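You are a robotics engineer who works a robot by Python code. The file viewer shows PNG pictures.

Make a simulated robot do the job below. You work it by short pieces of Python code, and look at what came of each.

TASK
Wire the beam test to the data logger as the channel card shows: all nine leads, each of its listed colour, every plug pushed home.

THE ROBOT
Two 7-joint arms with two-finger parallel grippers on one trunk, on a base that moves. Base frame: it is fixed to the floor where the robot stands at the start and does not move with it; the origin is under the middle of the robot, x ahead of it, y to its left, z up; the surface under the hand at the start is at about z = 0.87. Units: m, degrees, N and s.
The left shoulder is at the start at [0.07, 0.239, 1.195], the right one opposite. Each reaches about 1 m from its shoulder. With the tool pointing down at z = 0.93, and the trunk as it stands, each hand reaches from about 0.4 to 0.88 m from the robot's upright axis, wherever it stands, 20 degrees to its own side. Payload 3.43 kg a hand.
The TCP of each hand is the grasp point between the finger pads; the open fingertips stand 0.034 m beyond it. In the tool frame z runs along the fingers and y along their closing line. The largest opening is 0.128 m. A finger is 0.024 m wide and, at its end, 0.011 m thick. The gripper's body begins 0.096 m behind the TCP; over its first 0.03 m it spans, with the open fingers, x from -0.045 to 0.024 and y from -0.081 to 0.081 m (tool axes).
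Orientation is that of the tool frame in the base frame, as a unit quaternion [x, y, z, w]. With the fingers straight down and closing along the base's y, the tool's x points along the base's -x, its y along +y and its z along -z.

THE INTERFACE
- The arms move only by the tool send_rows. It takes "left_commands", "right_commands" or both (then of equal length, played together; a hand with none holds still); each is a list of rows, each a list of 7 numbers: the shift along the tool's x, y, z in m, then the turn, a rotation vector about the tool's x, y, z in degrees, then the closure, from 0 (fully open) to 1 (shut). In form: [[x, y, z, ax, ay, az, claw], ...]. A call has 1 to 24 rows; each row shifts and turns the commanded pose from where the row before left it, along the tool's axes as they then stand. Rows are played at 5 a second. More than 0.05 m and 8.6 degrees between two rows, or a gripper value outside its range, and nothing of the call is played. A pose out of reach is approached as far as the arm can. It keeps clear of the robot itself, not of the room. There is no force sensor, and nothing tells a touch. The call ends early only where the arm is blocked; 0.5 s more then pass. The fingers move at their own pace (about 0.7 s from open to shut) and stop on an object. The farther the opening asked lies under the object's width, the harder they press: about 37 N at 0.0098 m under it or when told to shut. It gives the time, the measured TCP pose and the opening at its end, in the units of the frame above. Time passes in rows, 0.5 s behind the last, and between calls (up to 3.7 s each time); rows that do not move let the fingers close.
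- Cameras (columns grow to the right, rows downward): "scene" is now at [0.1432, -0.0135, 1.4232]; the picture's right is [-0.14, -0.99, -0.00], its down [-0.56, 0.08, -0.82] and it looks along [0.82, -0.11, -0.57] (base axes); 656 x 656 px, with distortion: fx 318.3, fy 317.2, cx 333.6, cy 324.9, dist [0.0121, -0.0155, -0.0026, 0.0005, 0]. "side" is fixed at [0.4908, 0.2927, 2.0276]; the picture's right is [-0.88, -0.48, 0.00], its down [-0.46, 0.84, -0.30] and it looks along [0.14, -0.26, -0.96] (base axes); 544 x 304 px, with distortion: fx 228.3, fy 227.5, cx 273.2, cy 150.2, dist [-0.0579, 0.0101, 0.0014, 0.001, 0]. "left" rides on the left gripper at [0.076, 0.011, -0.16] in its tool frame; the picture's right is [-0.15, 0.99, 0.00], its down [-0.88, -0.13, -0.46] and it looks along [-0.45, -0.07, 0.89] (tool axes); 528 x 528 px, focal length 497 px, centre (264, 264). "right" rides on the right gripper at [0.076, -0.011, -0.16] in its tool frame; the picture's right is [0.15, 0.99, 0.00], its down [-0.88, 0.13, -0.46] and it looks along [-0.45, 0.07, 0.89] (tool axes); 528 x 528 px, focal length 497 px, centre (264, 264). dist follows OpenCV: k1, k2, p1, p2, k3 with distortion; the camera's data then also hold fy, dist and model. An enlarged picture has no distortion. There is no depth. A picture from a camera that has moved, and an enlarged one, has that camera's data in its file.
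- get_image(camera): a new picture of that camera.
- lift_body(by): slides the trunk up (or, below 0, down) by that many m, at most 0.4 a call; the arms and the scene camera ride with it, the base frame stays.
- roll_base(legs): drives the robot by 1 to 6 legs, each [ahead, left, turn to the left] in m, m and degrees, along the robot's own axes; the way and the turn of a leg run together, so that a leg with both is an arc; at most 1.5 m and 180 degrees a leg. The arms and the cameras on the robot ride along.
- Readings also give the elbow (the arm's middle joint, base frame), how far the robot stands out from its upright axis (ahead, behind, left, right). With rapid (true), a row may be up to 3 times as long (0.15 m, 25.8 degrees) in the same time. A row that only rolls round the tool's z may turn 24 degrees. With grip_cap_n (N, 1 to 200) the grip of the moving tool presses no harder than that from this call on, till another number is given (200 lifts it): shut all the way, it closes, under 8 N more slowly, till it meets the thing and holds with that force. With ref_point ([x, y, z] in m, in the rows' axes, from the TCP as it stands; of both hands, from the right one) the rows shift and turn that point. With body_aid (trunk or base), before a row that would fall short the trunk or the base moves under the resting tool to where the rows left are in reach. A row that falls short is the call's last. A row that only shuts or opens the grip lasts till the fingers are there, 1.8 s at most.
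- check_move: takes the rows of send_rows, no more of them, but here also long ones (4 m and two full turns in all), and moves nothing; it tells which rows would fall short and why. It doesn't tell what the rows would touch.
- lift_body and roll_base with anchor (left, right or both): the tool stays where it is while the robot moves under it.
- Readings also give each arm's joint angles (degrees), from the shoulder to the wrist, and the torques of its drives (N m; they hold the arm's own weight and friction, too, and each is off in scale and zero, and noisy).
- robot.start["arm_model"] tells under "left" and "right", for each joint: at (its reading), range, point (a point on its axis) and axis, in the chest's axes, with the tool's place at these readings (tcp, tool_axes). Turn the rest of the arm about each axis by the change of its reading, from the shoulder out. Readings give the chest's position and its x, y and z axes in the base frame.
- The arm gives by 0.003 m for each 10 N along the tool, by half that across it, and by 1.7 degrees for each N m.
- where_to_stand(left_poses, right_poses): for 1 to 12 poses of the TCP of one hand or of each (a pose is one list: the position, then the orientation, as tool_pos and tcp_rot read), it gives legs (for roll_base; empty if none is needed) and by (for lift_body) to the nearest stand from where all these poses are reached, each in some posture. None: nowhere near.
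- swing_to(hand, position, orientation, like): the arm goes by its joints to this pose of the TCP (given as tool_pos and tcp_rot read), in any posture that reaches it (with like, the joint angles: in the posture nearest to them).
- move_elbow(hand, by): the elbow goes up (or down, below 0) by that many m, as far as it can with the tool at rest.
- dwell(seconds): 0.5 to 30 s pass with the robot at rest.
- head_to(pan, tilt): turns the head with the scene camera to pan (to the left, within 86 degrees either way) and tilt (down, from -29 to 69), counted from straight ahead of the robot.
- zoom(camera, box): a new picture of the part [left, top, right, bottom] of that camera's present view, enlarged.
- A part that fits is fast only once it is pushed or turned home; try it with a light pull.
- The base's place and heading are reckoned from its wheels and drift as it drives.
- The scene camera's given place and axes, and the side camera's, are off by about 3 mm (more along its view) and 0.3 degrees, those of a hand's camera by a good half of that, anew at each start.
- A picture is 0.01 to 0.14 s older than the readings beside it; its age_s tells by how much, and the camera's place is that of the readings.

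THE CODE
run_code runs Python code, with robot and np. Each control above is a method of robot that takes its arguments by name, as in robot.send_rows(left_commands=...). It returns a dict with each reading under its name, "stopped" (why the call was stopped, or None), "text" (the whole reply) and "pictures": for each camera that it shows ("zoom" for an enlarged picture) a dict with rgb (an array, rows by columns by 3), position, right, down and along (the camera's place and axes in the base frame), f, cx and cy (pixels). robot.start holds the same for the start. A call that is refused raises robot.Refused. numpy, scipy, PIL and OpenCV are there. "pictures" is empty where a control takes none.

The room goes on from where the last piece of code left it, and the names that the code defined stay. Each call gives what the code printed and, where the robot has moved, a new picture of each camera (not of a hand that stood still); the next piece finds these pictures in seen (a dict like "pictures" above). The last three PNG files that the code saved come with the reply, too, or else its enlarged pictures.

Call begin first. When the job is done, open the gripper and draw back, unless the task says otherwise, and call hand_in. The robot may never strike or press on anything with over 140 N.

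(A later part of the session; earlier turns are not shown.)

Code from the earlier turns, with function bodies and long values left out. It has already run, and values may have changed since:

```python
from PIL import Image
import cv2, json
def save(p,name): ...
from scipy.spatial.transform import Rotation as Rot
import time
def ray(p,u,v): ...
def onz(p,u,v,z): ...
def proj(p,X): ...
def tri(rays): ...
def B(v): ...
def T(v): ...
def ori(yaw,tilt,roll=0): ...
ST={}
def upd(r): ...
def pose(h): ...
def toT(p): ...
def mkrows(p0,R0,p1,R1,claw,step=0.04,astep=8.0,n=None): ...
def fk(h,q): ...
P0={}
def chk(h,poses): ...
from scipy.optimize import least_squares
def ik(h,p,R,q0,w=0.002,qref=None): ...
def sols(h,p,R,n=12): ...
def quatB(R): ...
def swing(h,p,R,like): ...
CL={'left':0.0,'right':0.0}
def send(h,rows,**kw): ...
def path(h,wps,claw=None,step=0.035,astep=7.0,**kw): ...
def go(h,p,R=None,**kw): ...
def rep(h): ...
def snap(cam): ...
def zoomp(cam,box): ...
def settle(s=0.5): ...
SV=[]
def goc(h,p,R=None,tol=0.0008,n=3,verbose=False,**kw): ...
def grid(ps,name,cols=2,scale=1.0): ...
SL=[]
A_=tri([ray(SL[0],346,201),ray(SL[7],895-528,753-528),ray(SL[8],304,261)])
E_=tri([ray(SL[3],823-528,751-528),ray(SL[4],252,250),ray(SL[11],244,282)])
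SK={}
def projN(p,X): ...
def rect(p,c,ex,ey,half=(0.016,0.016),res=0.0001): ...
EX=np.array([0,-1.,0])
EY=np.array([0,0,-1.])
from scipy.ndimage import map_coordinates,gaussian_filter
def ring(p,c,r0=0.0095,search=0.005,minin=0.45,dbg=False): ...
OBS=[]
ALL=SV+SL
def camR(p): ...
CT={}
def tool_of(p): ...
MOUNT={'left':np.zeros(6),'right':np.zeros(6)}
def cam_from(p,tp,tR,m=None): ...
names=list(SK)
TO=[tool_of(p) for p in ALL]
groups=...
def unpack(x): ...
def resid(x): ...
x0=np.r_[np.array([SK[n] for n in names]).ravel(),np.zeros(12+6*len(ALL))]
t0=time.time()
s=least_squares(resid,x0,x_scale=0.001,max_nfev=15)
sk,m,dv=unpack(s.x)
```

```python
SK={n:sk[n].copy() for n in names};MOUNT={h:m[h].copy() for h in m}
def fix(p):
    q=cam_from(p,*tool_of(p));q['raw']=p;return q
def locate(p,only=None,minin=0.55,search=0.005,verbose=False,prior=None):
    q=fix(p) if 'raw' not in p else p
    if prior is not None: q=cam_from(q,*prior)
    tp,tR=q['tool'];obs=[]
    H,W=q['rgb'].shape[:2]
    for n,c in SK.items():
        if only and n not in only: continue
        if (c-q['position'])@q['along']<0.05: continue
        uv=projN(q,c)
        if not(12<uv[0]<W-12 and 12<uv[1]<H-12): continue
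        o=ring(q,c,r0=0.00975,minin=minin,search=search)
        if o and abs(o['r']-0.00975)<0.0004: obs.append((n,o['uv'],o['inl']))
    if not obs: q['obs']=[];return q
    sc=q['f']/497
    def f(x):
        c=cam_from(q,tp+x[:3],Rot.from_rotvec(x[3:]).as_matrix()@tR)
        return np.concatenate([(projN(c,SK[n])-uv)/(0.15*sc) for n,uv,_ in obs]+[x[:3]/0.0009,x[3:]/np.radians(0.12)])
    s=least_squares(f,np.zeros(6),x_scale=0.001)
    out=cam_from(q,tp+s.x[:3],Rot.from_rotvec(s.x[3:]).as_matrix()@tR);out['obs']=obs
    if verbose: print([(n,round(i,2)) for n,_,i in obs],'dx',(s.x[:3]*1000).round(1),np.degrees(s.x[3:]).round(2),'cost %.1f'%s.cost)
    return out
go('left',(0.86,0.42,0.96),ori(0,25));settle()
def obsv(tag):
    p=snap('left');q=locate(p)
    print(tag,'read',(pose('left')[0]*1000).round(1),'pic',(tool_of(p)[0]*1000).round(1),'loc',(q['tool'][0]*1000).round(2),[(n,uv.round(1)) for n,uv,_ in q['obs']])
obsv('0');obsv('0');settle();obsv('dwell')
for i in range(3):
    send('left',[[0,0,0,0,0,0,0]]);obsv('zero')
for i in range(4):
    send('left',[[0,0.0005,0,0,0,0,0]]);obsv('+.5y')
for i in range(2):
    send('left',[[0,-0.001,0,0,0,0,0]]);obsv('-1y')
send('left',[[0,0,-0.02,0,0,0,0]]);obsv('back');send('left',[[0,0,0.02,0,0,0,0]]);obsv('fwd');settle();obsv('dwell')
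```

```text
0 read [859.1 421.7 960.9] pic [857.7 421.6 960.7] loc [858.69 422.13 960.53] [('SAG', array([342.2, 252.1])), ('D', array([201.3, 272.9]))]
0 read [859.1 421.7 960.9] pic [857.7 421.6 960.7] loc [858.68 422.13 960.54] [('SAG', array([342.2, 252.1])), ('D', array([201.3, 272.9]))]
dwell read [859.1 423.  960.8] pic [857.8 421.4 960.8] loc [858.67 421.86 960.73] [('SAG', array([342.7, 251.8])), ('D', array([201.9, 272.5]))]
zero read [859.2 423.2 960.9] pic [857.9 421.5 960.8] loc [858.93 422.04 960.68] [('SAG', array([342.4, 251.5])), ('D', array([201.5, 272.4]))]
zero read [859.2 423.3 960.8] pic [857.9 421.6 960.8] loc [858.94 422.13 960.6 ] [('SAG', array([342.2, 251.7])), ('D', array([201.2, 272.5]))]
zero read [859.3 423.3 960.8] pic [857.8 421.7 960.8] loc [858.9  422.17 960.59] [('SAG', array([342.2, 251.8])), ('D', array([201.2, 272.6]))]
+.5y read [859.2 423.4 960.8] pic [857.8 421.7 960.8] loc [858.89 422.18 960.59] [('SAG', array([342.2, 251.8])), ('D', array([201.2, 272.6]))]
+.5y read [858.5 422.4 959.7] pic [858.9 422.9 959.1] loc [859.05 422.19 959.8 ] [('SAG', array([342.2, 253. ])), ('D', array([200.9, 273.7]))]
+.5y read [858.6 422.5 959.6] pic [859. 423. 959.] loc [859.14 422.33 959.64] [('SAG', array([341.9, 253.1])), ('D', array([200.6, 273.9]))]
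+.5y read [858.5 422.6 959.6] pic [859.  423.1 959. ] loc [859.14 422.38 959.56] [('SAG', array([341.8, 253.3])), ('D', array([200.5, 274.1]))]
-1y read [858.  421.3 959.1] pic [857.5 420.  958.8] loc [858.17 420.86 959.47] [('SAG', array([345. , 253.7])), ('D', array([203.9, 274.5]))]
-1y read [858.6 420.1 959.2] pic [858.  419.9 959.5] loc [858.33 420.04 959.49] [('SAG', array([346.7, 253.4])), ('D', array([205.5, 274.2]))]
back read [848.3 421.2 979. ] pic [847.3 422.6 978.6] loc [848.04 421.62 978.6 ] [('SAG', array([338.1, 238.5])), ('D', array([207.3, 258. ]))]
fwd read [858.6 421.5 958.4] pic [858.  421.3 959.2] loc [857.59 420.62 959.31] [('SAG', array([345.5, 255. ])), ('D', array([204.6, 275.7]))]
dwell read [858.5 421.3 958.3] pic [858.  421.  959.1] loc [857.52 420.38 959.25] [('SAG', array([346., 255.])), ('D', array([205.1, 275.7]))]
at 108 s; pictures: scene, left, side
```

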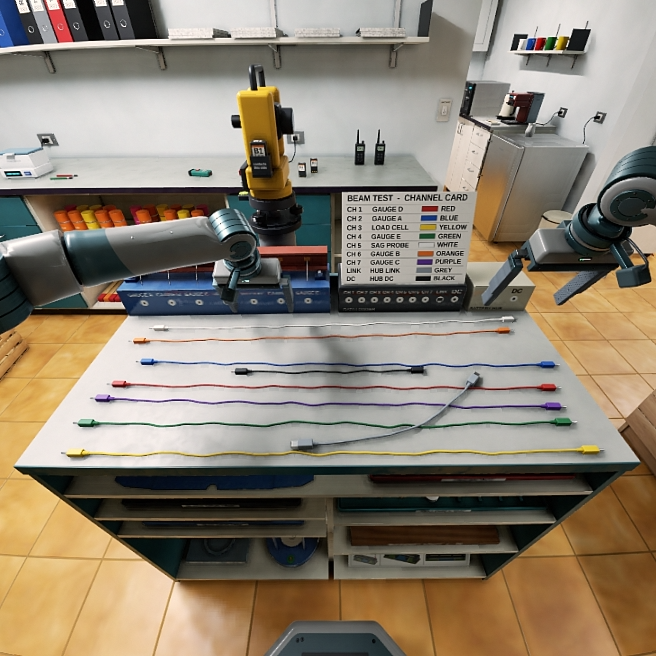

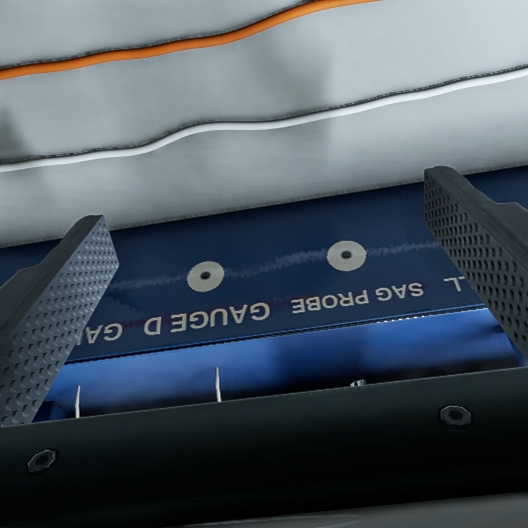

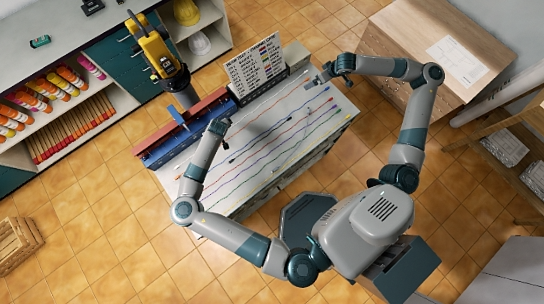

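```python
def rel(h,d,n=1,R=None,claw=None,tail=0,**kw):
    R=pose(h)[1] if R is None else R
    c=CL[h] if claw is None else claw
    v=R.T@np.array(d,float)/n
    return send(h,[[*map(float,v),0,0,0,float(c)]]*n+[[0,0,0,0,0,0,float(c)]]*tail,**kw)
def sockpos():
    p=snap('left');q=locate(p)
    # tool position with the orientation held at nominal
    Rn=ori(0,25);f=lambda x:np.concatenate([projN(cam_from(q,x,Rn),SK[n])-uv for n,uv,_ in q['obs']])
    return least_squares(f,q['tool'][0],x_scale=0.001).x
last=sockpos()
for d,n in [((0,1,0),1),((0,1,0),1),((0,-1,0),1),((0,0,1),1),((0,0,1),1),((0,0,-1),1),((0,2,0),1),((0,-2,0),1),((0,0,2),1),((0,0,-2),1),((0,.7,0),1),((0,.7,0),1),((0,0,.7),1),((0,0,.7),1),((10,0,0),4),((10,0,0),4),((-10,0,0),4),((-10,0,0),4),((3,0.5,0),2),((3,0.5,0),2),((3,0,0.5),2),((3,0,.5),2)]:
    rel('left',np.array(d)/1000,n,R=ori(0,25),tail=1);c=sockpos();print(d,((c-last)*1000).round(2),ST['chest position'][2]);last=c
```

```text
(0, 1, 0) [-0.14  1.26  0.24] 1.1956
(0, 1, 0) [0.33 0.37 0.87] 1.1956
(0, -1, 0) [ 1.15 -0.6  -0.03] 1.1956
(0, 0, 1) [-1.11  0.19  2.21] 1.1956
(0, 0, 1) [-0.04  0.02 -0.01] 1.1956
(0, 0, -1) [-0.01 -0.01 -0.06] 1.1956
(0, 2, 0) [ 0.24  1.22 -0.05] 1.1956
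(0, -2, 0) [ 0.23 -1.58 -0.37] 1.1956
(0, 0, 2) [-0.48  0.74  1.56] 1.1956
(0, 0, -2) [-0.9  -0.78 -1.88] 1.1956
(0, 0.7, 0) [1.15 1.68 1.16] 1.1988
(0, 0.7, 0) [-0.07 -0.24 -0.19] 1.1987
(0, 0, 0.7) [ 0.02 -0.04  0.02] 1.1987
(0, 0, 0.7) [-0.98  0.38  1.03] 1.1987
(10, 0, 0) [10.69 -0.53  0.21] 1.1987
(10, 0, 0) [11.72  0.76 -1.37] 1.1987
(-10, 0, 0) [-10.92   0.41   0.48] 1.1987
(-10, 0, 0) [-10.03   0.34  -0.24] 1.1987
(3, 0.5, 0) [ 2.37 -0.61  0.06] 1.1987
(3, 0.5, 0) [3.56 0.49 0.91] 1.1987
(3, 0, 0.5) [ 3.42 -1.32  1.16] 1.1987
(3, 0, 0.5) [ 3.17  0.86 -0.02] 1.1987
at 124 s; pictures: scene, left, side
```

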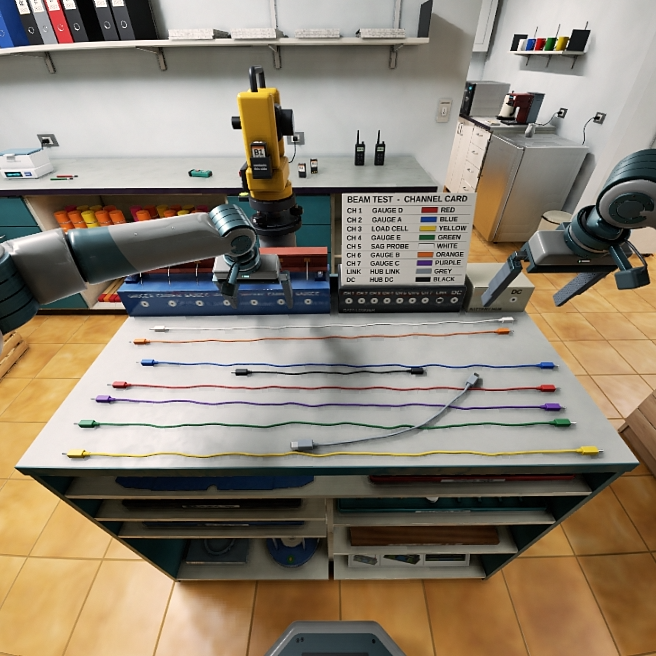

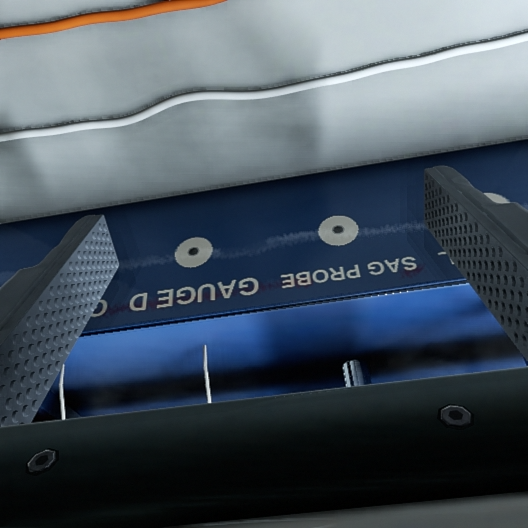

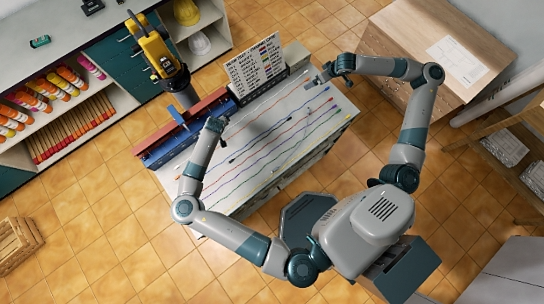

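```python
go('left',(0.75,0.42,1.05),ori(0,25))
go('left',(0.58,0.30,1.15),ori(90,25),claw=0.85);settle();rep('left')
p=snap('scene');tp,tR=pose('left');uv=projN(p,tp);print(uv)
z=zoomp('scene',[uv[0]-60,uv[1]-70,uv[0]+60,uv[1]+50]);save(z,'a.png');ZF=z
im=rect(z,tp-0.0205*tR[:,1]*np.sign(tR[0,1]),tR[:,0],tR[:,2],(0.05,0.06),0.0002)
for k in range(-5,6): cv2.line(im,(250+50*k,0),(250+50*k,600),(255,0,0),1)
for k in range(-6,7): cv2.line(im,(0,300+50*k),(500,300+50*k),(255,0,0) if k else (0,255,0),1)
Image.fromarray(im).save('b.png')
```

```text
left [0.5804 0.3001 1.1483] yaw 90.0 rv [  0.2 -25.5  -0. ] w 0.0187 [131.6, 7.8, -114.2, 104.3, 124.0, -92.5, 170.1]
[291.9192 312.2059]
at 129 s; pictures: scene, left, side, a.png, b.png
```

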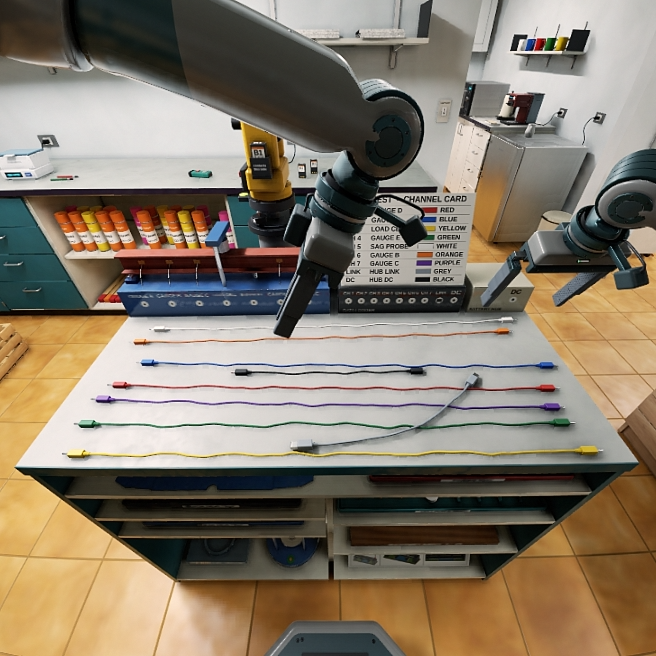

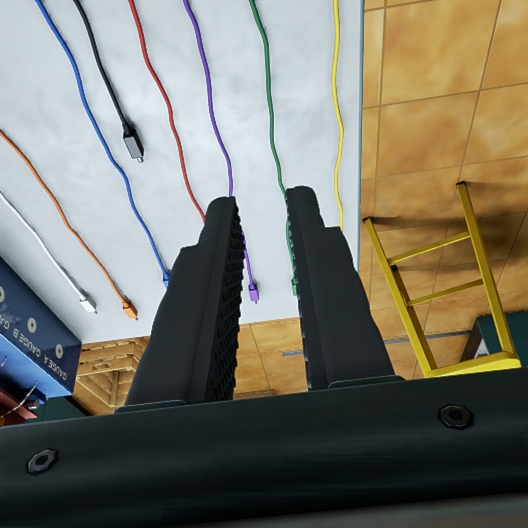

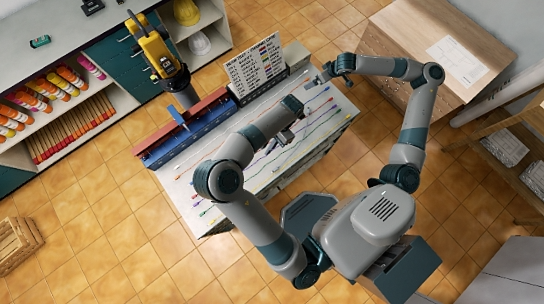

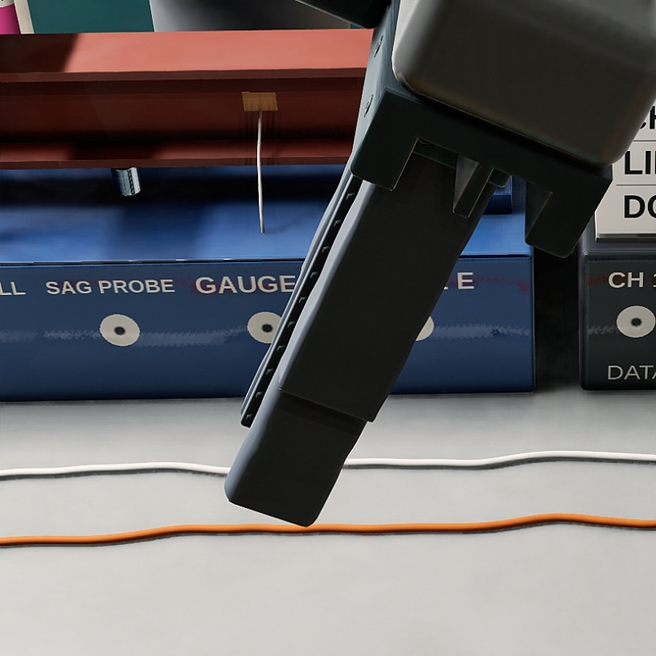

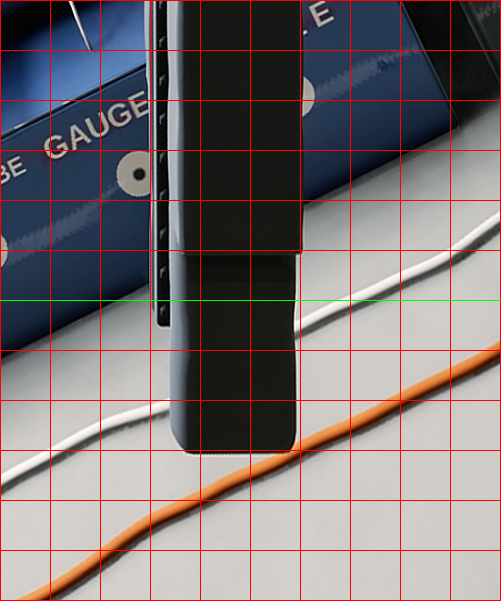

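```python
def look(h,X,half=0.04,p=None):
    p=snap(h) if p is None else p
    uv=projN(p,np.array(X,float));s=max(44,half*p['f']/((np.array(X)-p['position'])@p['along']))
    H,W=p['rgb'].shape[:2]
    u=np.clip(uv[0],s,W-s);v=np.clip(uv[1],s,H-s)
    return zoomp(h,[u-s,v-s,u+s,v+s])
go('left',(0.70,0.44,0.97),ori(80,20),claw=0.3);settle();rep('left')
zs=[look('left',P0['black'][0])]
go('left',(0.68,0.45,0.97),ori(0,20));settle();rep('left')
zs.append(look('left',P0['black'][0]))
go('left',(0.54,0.31,0.97),ori(0,10));settle();rep('left')
zs.append(look('left',P0['grey'][0]))
go('right',(0.67,-0.06,0.97),ori(0,20),claw=0.3);settle();rep('right')
zs.append(look('right',P0['grey'][1]))
go('right',(0.70,0.05,0.97),ori(0,20),claw=0.3);settle();rep('right')
zs2=[look('right',P0['black'][1])]
go('right',(0.72,-0.23,0.97),ori(0,20),claw=0.3);settle();rep('right')
zs2.append(look('right',P0['blue'][1]))
grid(zs[:2],'a.png');grid(zs[2:],'b.png');grid([cv2.resize(z['rgb'],(528,528)) for z in zs2],'c.png')
```

```text
left [0.7008 0.439  0.9695] yaw 80.0 rv [  0.1 -19.8  -0. ] w 0.0891 [114.7, 22.7, -127.0, 102.4, 98.2, -77.5, 151.2]
left [0.6797 0.4516 0.9694] yaw 0.4 rv [ -0.1 -20.2   0. ] w 0.0891 [116.3, 39.6, -125.9, 122.3, 75.8, -60.7, 85.0]
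left [0.5396 0.3097 0.9715] yaw 0.0 rv [-0.1 -9.8  0. ] w 0.0891 [115.1, 20.9, -116.7, 132.8, 86.3, -64.9, 109.2]
right [ 0.6658 -0.0591  0.9706] yaw -0.2 rv [ -0.3 -20.2   0.1] w 0.0902 [99.5, 59.2, -102.3, 124.4, 72.8, -75.4, 68.2]
right [0.7025 0.0524 0.9683] yaw -0.0 rv [  0.  -19.9  -0. ] w 0.0902 [98.1, 42.3, -101.3, 117.8, 73.0, -77.6, 78.3]
right [ 0.7233 -0.2326  0.9707] yaw 0.3 rv [  0.1 -19.9  -0. ] w 0.0902 [99.3, 69.8, -102.2, 103.3, 80.6, -69.3, 35.5]
at 146 s; pictures: scene, right, left, side, a.png, b.png, c.png
```

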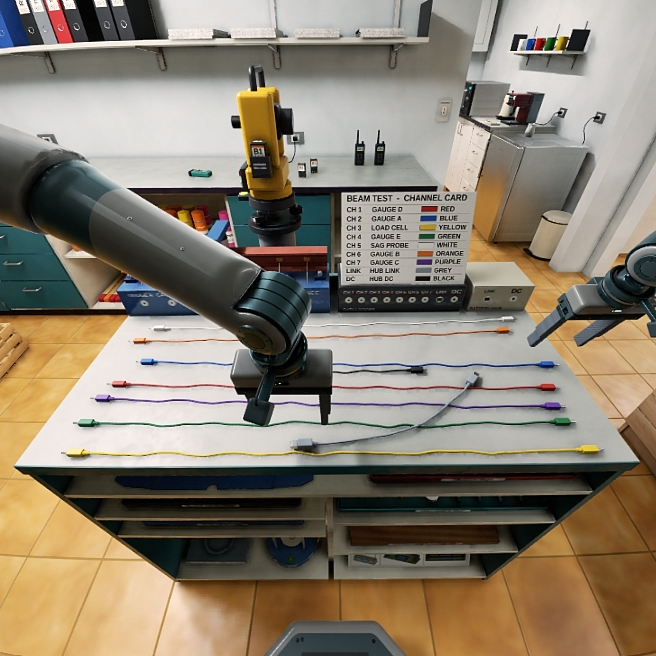

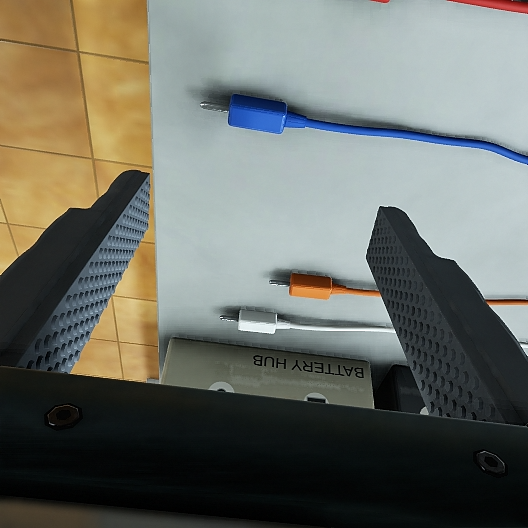

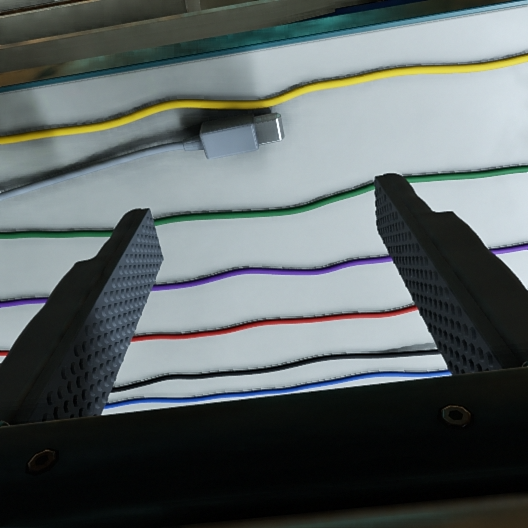

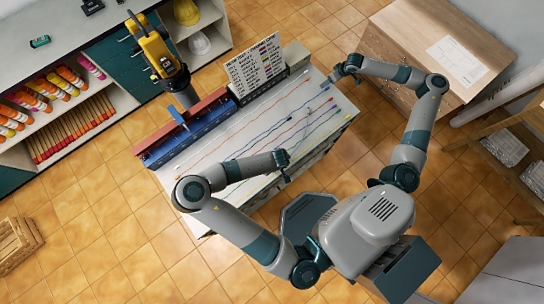

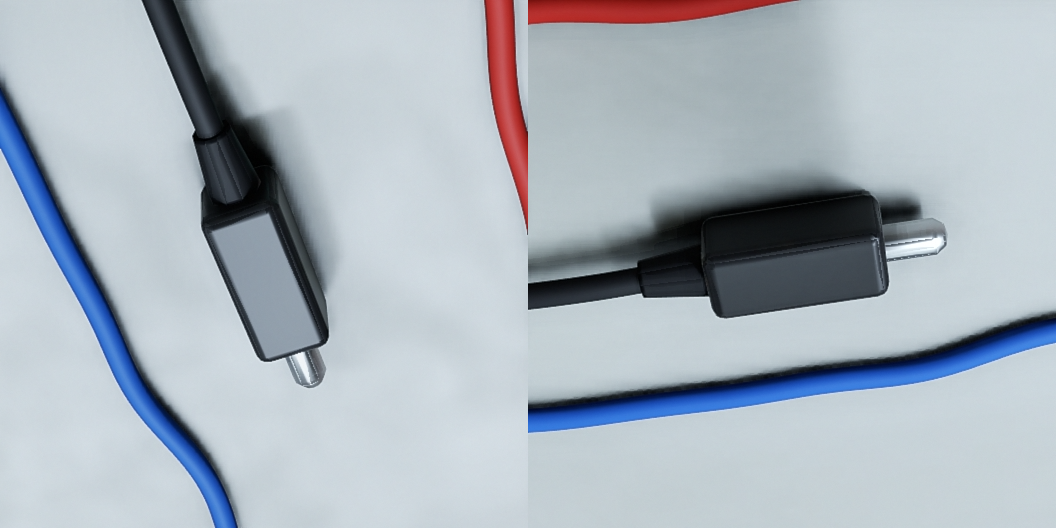

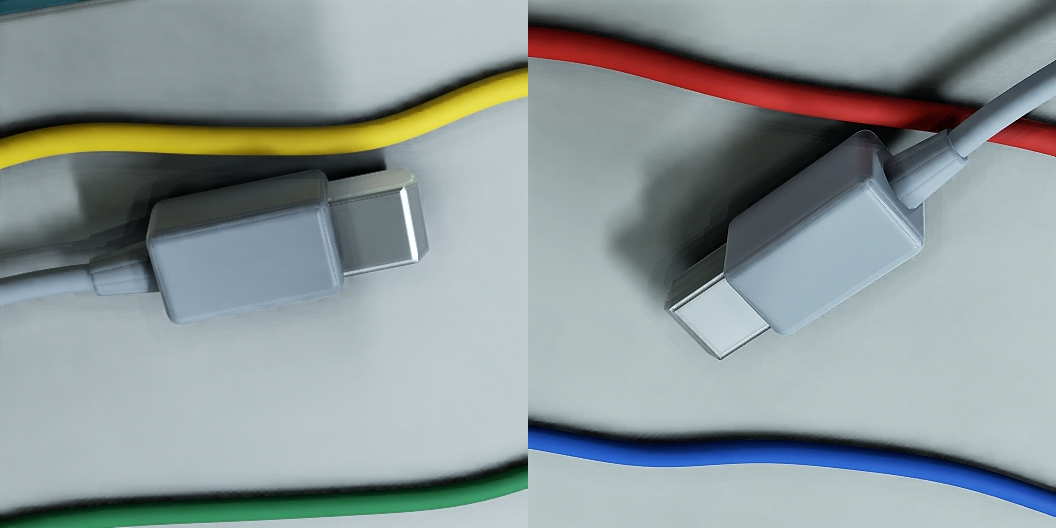

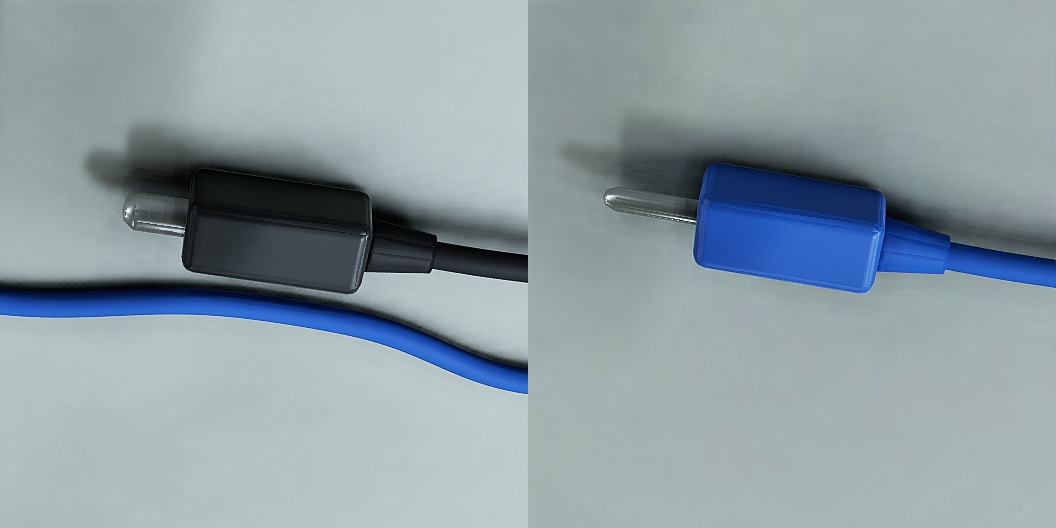

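```python
def gridim(im,res,step=0.005,major=2):
    im=im.copy();H,W=im.shape[:2];cy,cx=H//2,W//2;s=step/res;ov=im.copy()
    for k in range(-40,41):
        col=(0,255,0) if k==0 else ((255,0,0) if k%major==0 else (255,160,0))
        cv2.line(ov,(int(round(cx+k*s)),0),(int(round(cx+k*s)),H),col,1);cv2.line(ov,(0,int(round(cy+k*s))),(W,int(round(cy+k*s))),col,1)
    return cv2.addWeighted(ov,0.45,im,0.55,0)
def top(p,c,yaw,half=(0.03,0.02),res=0.0001):
    y=np.radians(yaw);a=np.array([np.cos(y),np.sin(y),0]);b=np.array([np.sin(y),-np.cos(y),0])
    return rect(p,c,a,b,half,res)
ims=[]
for p,n in [(SV[4],'CH3'),(SV[8],'HLINK'),(SL[5],'SAG'),(SV[6],'LINK')]:
    q=locate(p);c=SK[n].copy();c[2]=0.91
    ims.append(gridim(rect(q,c,EX,EY,(0.025,0.055),0.0002),0.0002))
grid(ims,'a.png',cols=4)
ims=[]
for z,c,y in [(zs[1],P0['black'][0],90),(zs[2],P0['grey'][0],90),(zs2[0],P0['black'][1],-90),(zs2[1],P0['blue'][1],-90),(zs[0],P0['black'][0],90),(zs[3],P0['grey'][1],-45)]:
    c=c.copy();c[2]=0.883;ims.append(gridim(top(fix(z),c,y,(0.03,0.018)),0.0001))
grid(ims,'b.png')
```

```text
at 146 s; pictures: a.png, b.png
```

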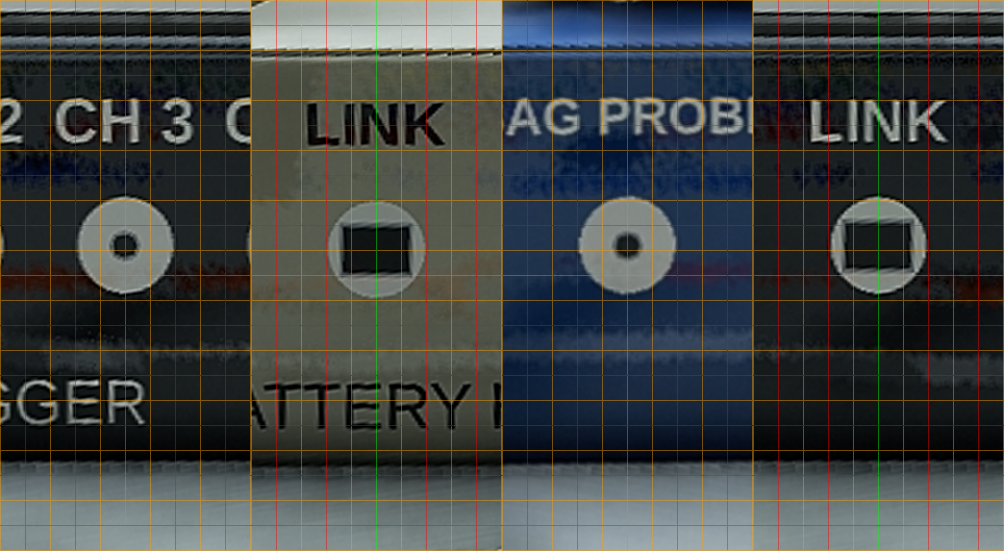

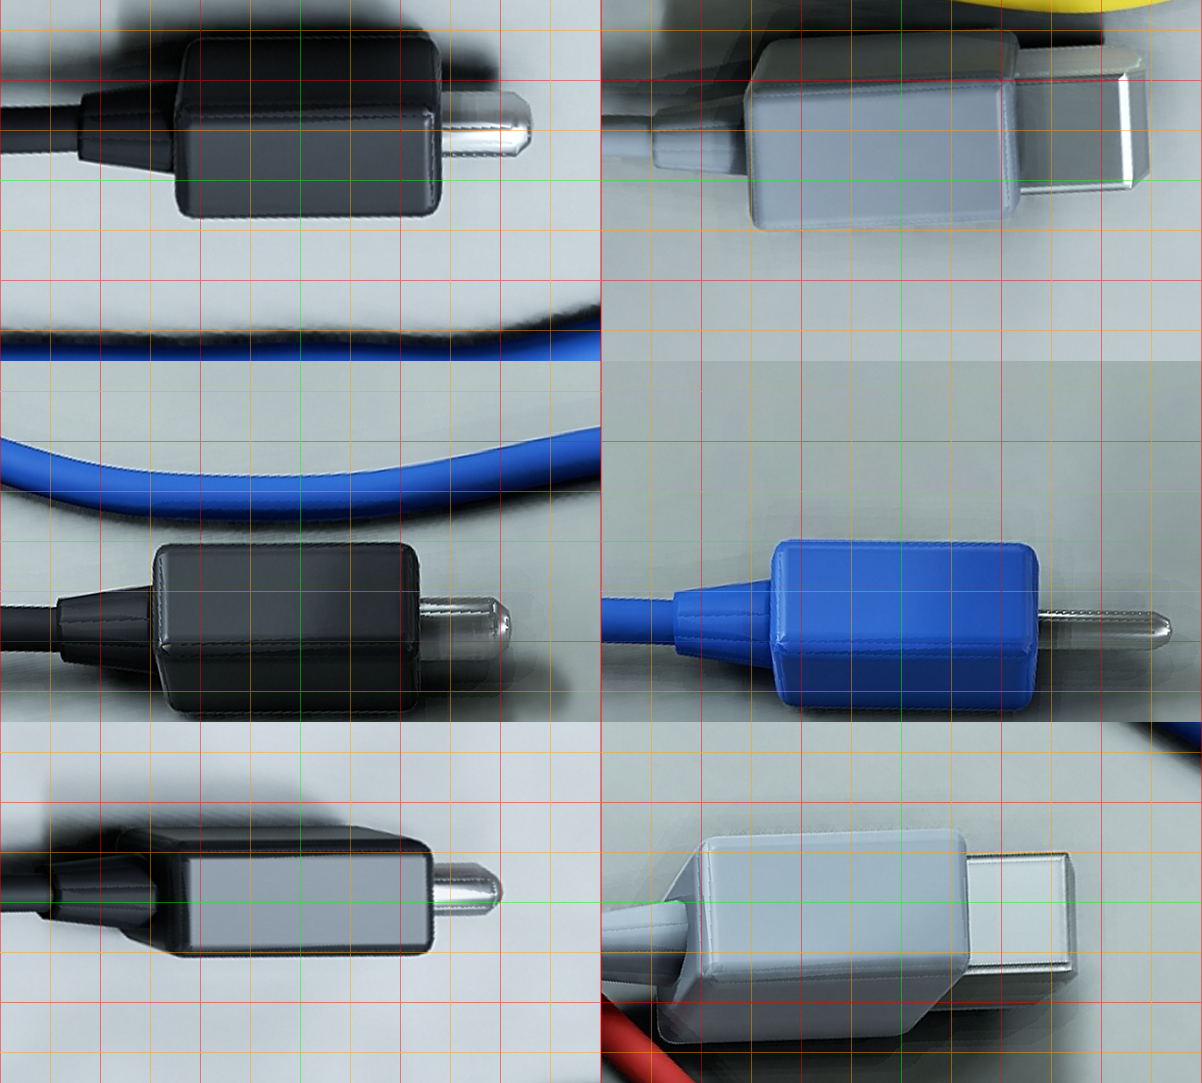

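```python
go('left',(0.62,0.55,1.08),ori(0,20))
go('right',(0.72,-0.22,1.12),ori(25,50));settle();rep('right');pc=fix(snap('right'));save(pc,'a.png')
sc=snap('scene');z1=zoomp('scene',[400,170,540,310]);save(z1,'b.png')
go('left',(0.72,0.68,1.08),ori(-30,50));settle();rep('left');pl=fix(snap('left'));save(pl,'c.png')
sc2=snap('scene')
```

```text
right [ 0.7174 -0.2238  1.1222] yaw 24.6 rv [ -0.  -50.3   0. ] w 0.0902 [101.0, 84.1, -90.2, 110.3, 92.9, -49.4, 2.5]
left [0.7195 0.681  1.0798] yaw -30.1 rv [  0.  -50.1  -0. ] w 0.0891 [121.5, 81.4, -120.1, 110.9, 96.9, -39.2, -2.9]
at 153 s; pictures: scene, right, left, side, a.png, b.png, c.png
```

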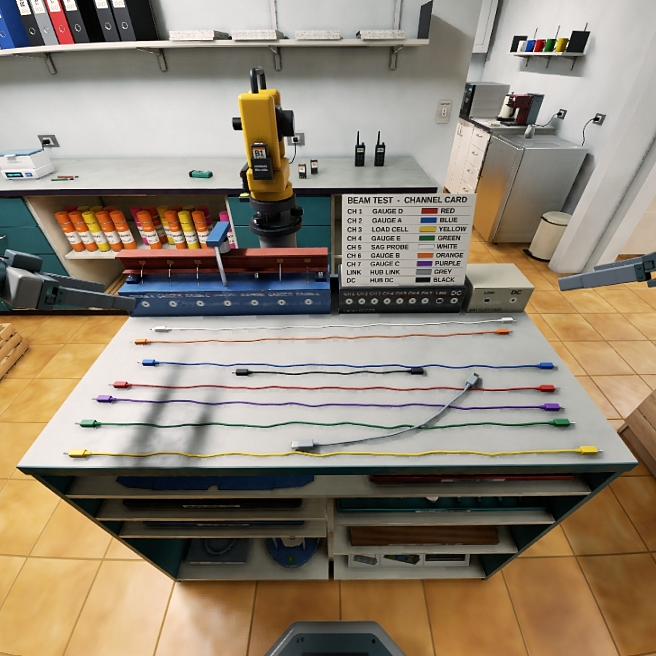

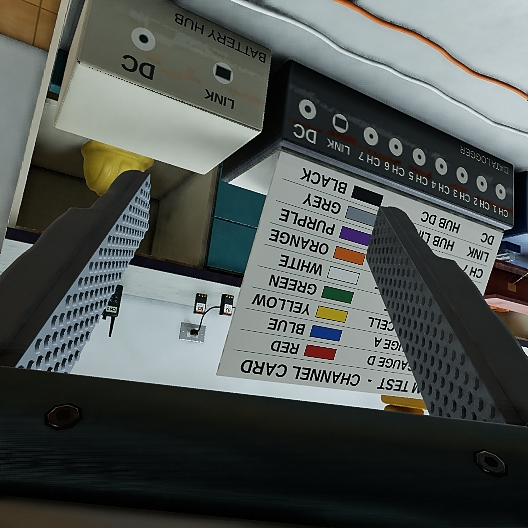

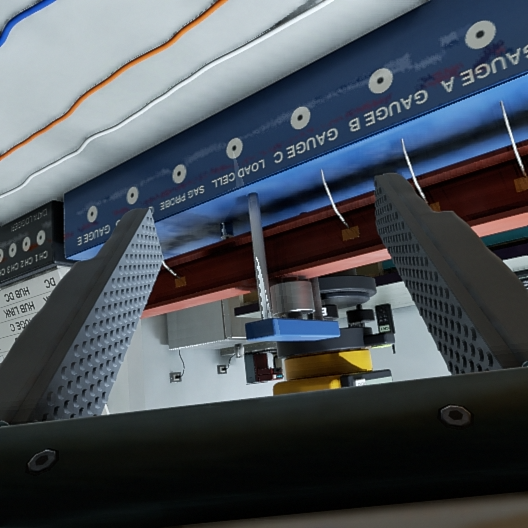

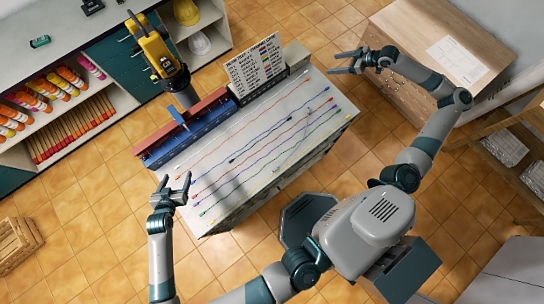

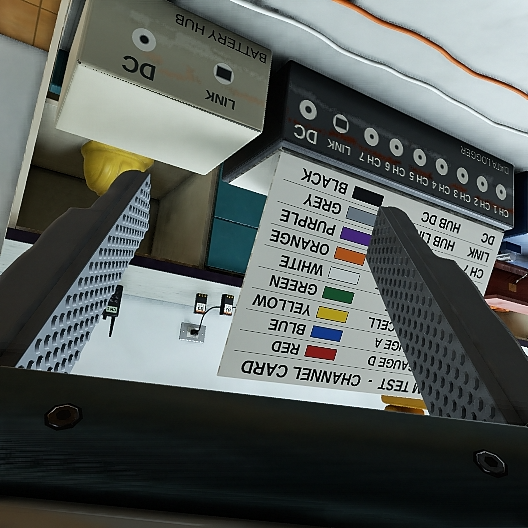

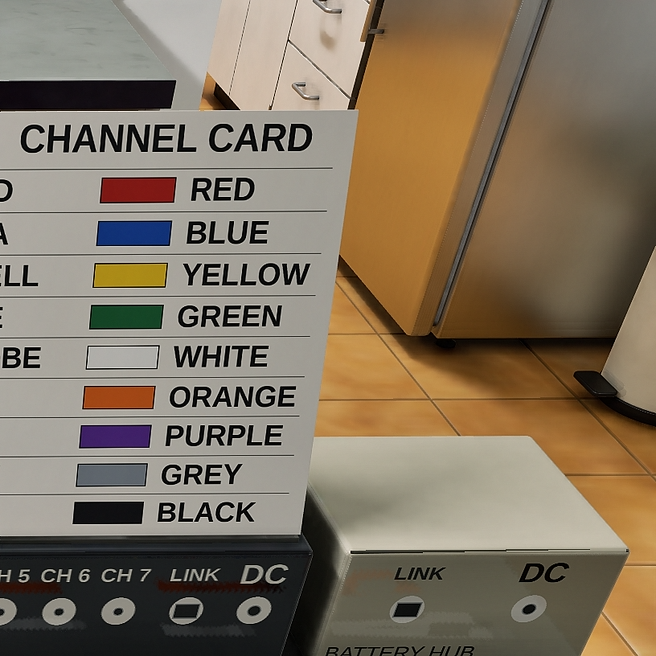

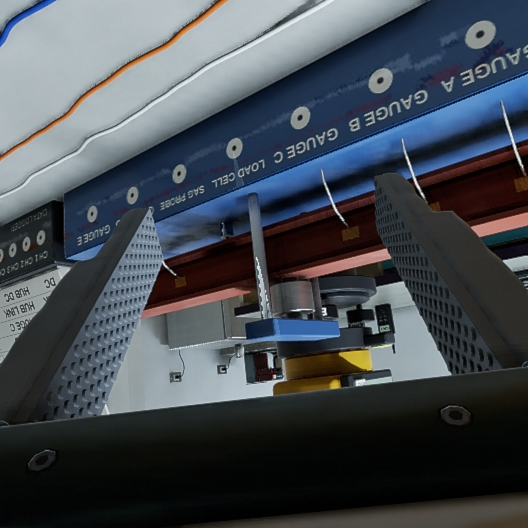

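```python
print('card top',tri([ray(pc,217,374),ray(z1,358,110)]),'bottom',tri([ray(pc,281,152),ray(z1,302,534)]))
print('bracket',tri([ray(pl,257,341),ray(sc2,212,240)]),'post',tri([ray(pl,252,195),ray(sc2,224,280)]))
ZT=0.871
DIM={'jack':dict(L=0.0268,W=0.0115,H=0.0125,PL=0.0135,PR=0.00175),
     'dc':dict(L=0.0268,W=0.0115,H=0.0125,PL=0.0092,PR=0.00275),
     'usb':dict(L=0.027,W=0.0145,H=0.013,PL=0.013,PW=0.012,PH=0.008)}
KIND=lambda c:{'black':'dc','grey':'usb'}.get(c,'jack')
def sph(n=10):
    i=np.arange(200)+0.5;ph=np.arccos(1-2*i/200);th=np.pi*(1+5**.5)*i
    return np.c_[np.cos(th)*np.sin(ph),np.sin(th)*np.sin(ph),np.cos(ph)]
SPH=sph()
def parts(D):
    # plug frame: origin at the body's centre, x to the pin, z up
    r=0.0014;c=np.array([[sx*(D['L']/2-r),sy*(D['W']/2-r),sz*(D['H']/2-r)] for sx in(-1,1) for sy in(-1,1) for sz in(-1,1)])
    body=(c[:,None]+r*SPH[None]).reshape(-1,3)
    th=np.linspace(0,2*np.pi,32,endpoint=False)
    circ=lambda x,r:np.c_[np.full(32,x),r*np.cos(th),r*np.sin(th)]
    x0=D['L']/2;x1=x0+D['PL']
    if 'PR' in D: pin=np.vstack([circ(x0,D['PR']),circ(x1-0.0016,D['PR']),circ(x1,max(D['PR']-0.0013,0.0007))])
    else:
        rc=lambda x,w,h:np.array([[x,sy*w/2,sz*h/2] for sy in(-1,1) for sz in(-1,1)])
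        pin=np.vstack([rc(x0,D['PW'],D['PH']),rc(x1-0.0016,D['PW'],D['PH']),rc(x1,D['PW']-0.0022,D['PH']-0.0022)])
    boot=np.vstack([circ(-x0,0.0039),circ(-x0-0.0095,0.0026)])
    return [body,pin,boot]
def sil(p,c,R,D,ds=3.0):
    """silhouette samples: 3D points in the plug frame, 2D normals, part index"""
    P=parts(D);hs=[];out=[]
    for X in P:
        uv=projN(p,c+X@R.T).astype(np.float32);idx=cv2.convexHull(uv,returnPoints=False,clockwise=False)[:,0];hs.append((uv[idx],X[idx]))
    for k,(uv,X) in enumerate(hs):
        cen=uv.mean(0);seg=np.roll(uv,-1,0)-uv;ln=np.linalg.norm(seg,axis=1);cum=np.r_[0,np.cumsum(ln)]
        for s in np.arange(0,cum[-1],ds):
            i=min(np.searchsorted(cum,s,side='right')-1,len(uv)-1);t=(s-cum[i])/max(ln[i],1e-9);u=uv[i]+t*seg[i];n=np.array([seg[i][1],-seg[i][0]])/max(ln[i],1e-9)
            if n@(u-cen)<0:n=-n
            if any(j!=k and cv2.pointPolygonTest(hs[j][0],(float(u[0]),float(u[1])),True)>-1.0 for j in range(3)): continue
            x3=X[i]+t*(X[(i+1)%len(X)]-X[i])
            if k==2 and x3[0]<-D['L']/2-0.009: continue
            out.append((*x3,*n,k))
    return np.array(out)
def overlay(p,c,R,D,col=(255,0,255),im=None):
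    im=(p['rgb'] if im is None else im).copy()
    S_=sil(p,c,R,D,4.0)
    for u in projN(p,c+S_[:,:3]@R.T): cv2.circle(im,(int(round(u[0]*16)),int(round(u[1]*16))),12,col,-1,cv2.LINE_AA,4)
    r=0.0004;tp_=np.array([[sx*(D['L']/2-r),sy*(D['W']/2-r),D['H']/2-r] for sx,sy in((-1,-1),(1,-1),(1,1),(-1,1))])
    for u in projN(p,c+tp_@R.T): cv2.circle(im,(int(round(u[0]*16)),int(round(u[1]*16))),24,(0,255,0),-1,cv2.LINE_AA,4)
    return im
def Rz(y): return Rot.from_euler('z',y,degrees=True).as_matrix()
def grads(p,sig=1.0):
    im=np.sqrt(p['rgb'].astype(np.float32)+8)*16;im=cv2.GaussianBlur(im,(0,0),sig)
    return cv2.Sobel(im,cv2.CV_32F,1,0,ksize=3)/8,cv2.Sobel(im,cv2.CV_32F,0,1,ksize=3)/8
def escore(G,uv,n,cap=8.0):
    sh=uv.shape[:-1];u=uv[...,0].astype(np.float32).reshape(-1,sh[-1]);v=uv[...,1].astype(np.float32).reshape(-1,sh[-1])
    gx=cv2.remap(G[0],u,v,cv2.INTER_LINEAR);gy=cv2.remap(G[1],u,v,cv2.INTER_LINEAR)
    g=np.linalg.norm(gx*n[None,:,0,None]+gy*n[None,:,1,None],axis=-1)
    return (g/(g+cap)).reshape(sh)
from scipy.optimize import minimize
def fit_table(p,c0,yaw0,D,span=0.012,yspan=12,z=None):
    c=np.array(c0,float);c[2]=(ZT+D['H']/2) if z is None else z;yaw=yaw0
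    for sig,sp,st,ys,yst in[(3.0,span,0.001,yspan,3),(1.5,0.0012,0.0003,3,1),(1.0,0.0003,0.0001,1,0.33)]:
        G=grads(p,sig);best=(-1,);g=np.arange(-sp,sp+1e-9,st);off=np.array([[a,b,0] for a in g for b in g])
        for y in yaw+np.arange(-ys,ys+1e-6,yst):
            R=Rz(y);S_=sil(p,c,R,D,6.0 if sig>2 else 3.0);X=S_[:,:3]@R.T
            sc=escore(G,projN(p,c+off[:,None]+X[None]),S_[:,3:5],cap=12/sig).mean(1);i=sc.argmax()
            if sc[i]>best[0]: best=(sc[i],c+off[i],y)
        _,c,yaw=best
    return c,yaw,best[0]
ims=[];t0=time.time()
for z,c,y,k in [(zs[1],P0['black'][0],90,'dc'),(zs[2],P0['grey'][0],90,'usb'),(zs2[0],P0['black'][1],-90,'dc'),(zs2[1],P0['blue'][1],-90,'jack'),(zs[0],P0['black'][0],90,'dc'),(zs[3],P0['grey'][1],-45,'usb')]:
    q=fix(z);c,y,s_=fit_table(q,c,y,DIM[k]);print(c,y,s_);uv=projN(q,c).astype(int)
    im=overlay(q,c,Rz(y),DIM[k]);ims.append(cv2.getRectSubPix(im,(400,330),(float(uv[0]),float(uv[1]))))
print(time.time()-t0);grid(ims,'a.png',cols=3)
```

```text
card top (array([ 1.0192, -0.0958,  1.1668]), [0.0015540525628169326, 0.0015540525628169781]) bottom (array([ 0.9398, -0.0971,  0.9617]), [0.0012715633253691989, 0.0012715633253688541])
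bracket (array([0.9225, 0.5274, 1.0933]), [0.0011777395275935926, 0.0011777395275937505]) post (array([0.9388, 0.5313, 0.9656]), [0.008754529231345317, 0.008754529231345076])
[0.7065 0.4516 0.8772] 91.32 0.6117846060575483
[0.5312 0.2968 0.8775] 93.66 0.4002793980312217
[0.7098 0.0579 0.8772] -90.68 0.5562449408548549
[ 0.7256 -0.2398  0.8772] -91.01 0.5384428374746386
[0.7081 0.4512 0.8772] 90.32 0.6526850645801296
[ 0.6803 -0.055   0.8775] -41.67 0.4341951887730503
1.2618627548217773
at 153 s; pictures: a.png
```

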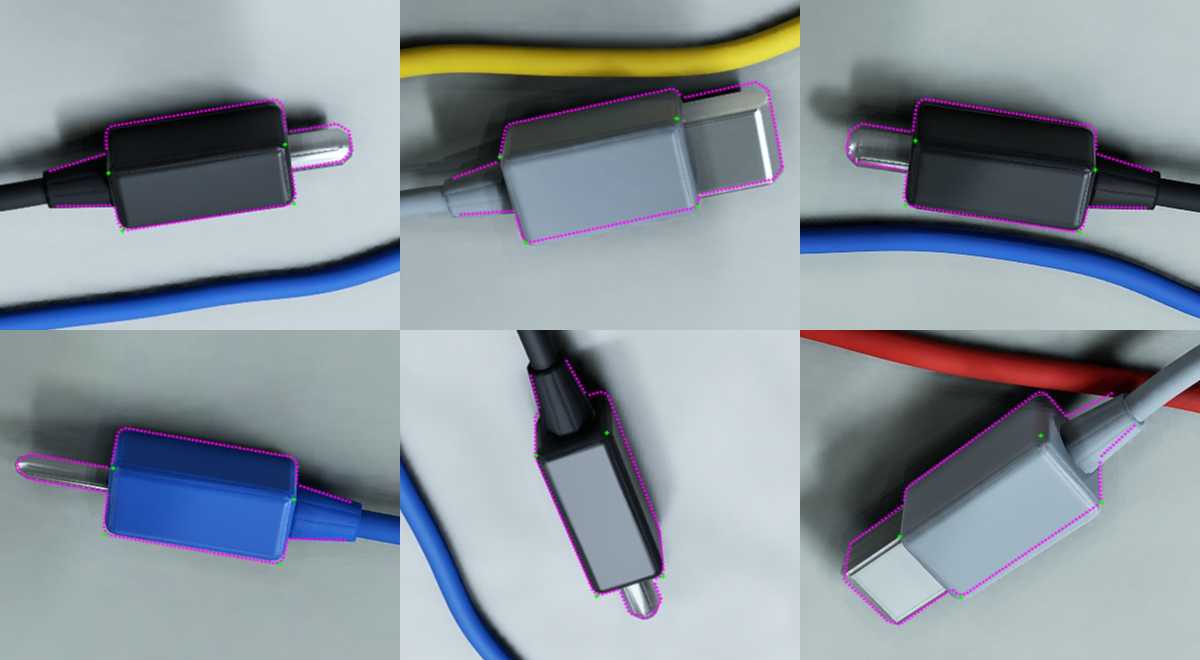

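```python
def fitdims(views,kind,keys):
    D0=DIM[kind];Gs=[grads(q,1.3) for q,_,_ in views]
    def un(x):
        D=dict(D0)
        for i,k in enumerate(keys): D[k]=D0[k]+x[i]/1000
        return D
    def f(x):
        D=un(x);t=0
        for j,(q,c,y) in enumerate(views):
            o=len(keys)+3*j;cc=np.array([c[0]+x[o]/1000,c[1]+x[o+1]/1000,ZT+D['H']/2]);R=Rz(y+x[o+2]*2)
            S_=sil(q,cc,R,D,4.0);S_=S_[S_[:,5]<2];t-=escore(Gs[j],projN(q,cc+S_[:,:3]@R.T)[None],S_[:,3:5],cap=12).mean()
        return t
    s=minimize(f,np.zeros(len(keys)+3*len(views)),method='Powell',bounds=[(-2,2)]*(len(keys)+3*len(views)),options=dict(xtol=0.03,ftol=1e-4,maxiter=4));x=s.x;D=un(x)
    ims=[]
    for j,(q,c,y) in enumerate(views):
        o=len(keys)+3*j;cc=np.array([c[0]+x[o]/1000,c[1]+x[o+1]/1000,ZT+D['H']/2]);uv=projN(q,cc)
        ims.append(cv2.getRectSubPix(overlay(q,cc,Rz(y+x[o+2]*2),D),(400,330),(float(uv[0]),float(uv[1]))))
    return D,ims,s.fun
def V(z,c,y,k):
    q=fix(z);c,y,_=fit_table(q,c,y,DIM[k]);return q,c,y
t0=time.time()
D1,i1,f1=fitdims([V(zs[1],P0['black'][0],90,'dc'),V(zs[0],P0['black'][0],90,'dc'),V(zs2[0],P0['black'][1],-90,'dc')],'dc',['L','W','H','PL','PR']);print(D1,f1,time.time()-t0)
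DIM['usb'].update(W=0.0148,H=0.0145)
D2,i2,f2=fitdims([V(zs[2],P0['grey'][0],90,'usb'),V(zs[3],P0['grey'][1],-45,'usb')],'usb',['L','W','H','PL','PW','PH']);print(D2,f2)
DIM['jack'].update(W=D1['W'],H=D1['H'])
D3,i3,f3=fitdims([V(zs2[1],P0['blue'][1],-90,'jack')],'jack',['L','PL','PR']);print(D3,f3)
grid(i1+i2+i3,'a.png',cols=3)
```

```text
{'L': np.float64(0.026664846024397858), 'W': np.float64(0.01176308234918536), 'H': np.float64(0.012453330633491775), 'PL': np.float64(0.009483591254196216), 'PR': np.float64(0.0027787600195019334)} -1.7119711452324946 1.8840904235839844
{'L': np.float64(0.026689138602232487), 'W': np.float64(0.01486366903937834), 'H': np.float64(0.014529705782541145), 'PL': np.float64(0.013103821561588415), 'PW': np.float64(0.011897193975379703), 'PH': np.float64(0.007986993664007687)} -0.7801669906687783
{'L': np.float64(0.02675376957646544), 'W': np.float64(0.01176308234918536), 'H': np.float64(0.012453330633491775), 'PL': np.float64(0.013678739904763431), 'PR': np.float64(0.001368922898570098)} -0.5632758181429111
at 153 s; pictures: a.png
```

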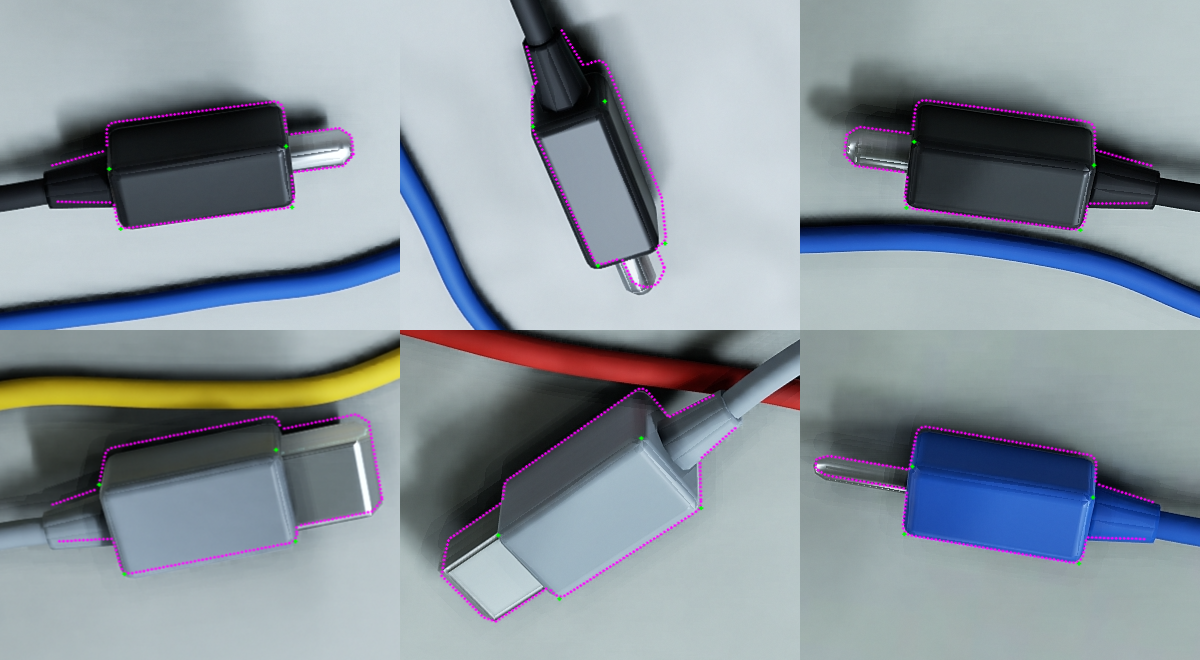

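```python
DIM['jack'].update(L=0.0267,W=0.0115,H=0.0117,PL=0.0137,PR=0.00175)
DIM['dc'].update(L=0.0267,W=0.0115,H=0.0117,PL=0.0093,PR=0.00275)
DIM['usb'].update(L=0.0267,W=0.0147,H=0.0145,PL=0.013,PW=0.0119,PH=0.008)
def cw(w): return float(np.clip(1-w/0.128,0,1))
go('right',(0.80,-0.2,1.0),ori(0,20),claw=cw(0.02));settle();rep('right')
p=fix(snap('right'));tp,tR=p['tool']
im=rect(p,tp+0.012*tR[:,0]-0.02*tR[:,2],tR[:,1],tR[:,2],(0.05,0.065),0.0002);Image.fromarray(gridim(im,0.0002)).save('a.png')
for q in (locate(SV[8]),locate(SV[0]),locate(SV[9])):
    print(fit_table(q,P0['white'][1],-90,DIM['jack']),fit_table(q,P0['orange'][1],-90,DIM['jack']))
```

```text
right [ 0.801  -0.1965  1.0015] yaw -0.1 rv [  0.1 -19.8  -0. ] w 0.02 [99.0, 58.3, -100.0, 90.0, 83.7, -70.8, 33.5]
(array([ 0.8869, -0.2188,  0.8769]), np.float64(-94.67), np.float64(0.522455519410957)) (array([ 0.843 , -0.1896,  0.8769]), np.float64(-89.02), np.float64(0.5886490652014511))
(array([ 0.8896, -0.2187,  0.8769]), np.float64(-88.01), np.float64(0.6490236424179087)) (array([ 0.8435, -0.1898,  0.8769]), np.float64(-88.34), np.float64(0.6350257685705221))
(array([ 0.8898, -0.2187,  0.8769]), np.float64(-87.68), np.float64(0.6222310586800922)) (array([ 0.8439, -0.1894,  0.8769]), np.float64(-87.35), np.float64(0.6461557672213581))
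at 156 s; pictures: scene, right, side, a.png
```

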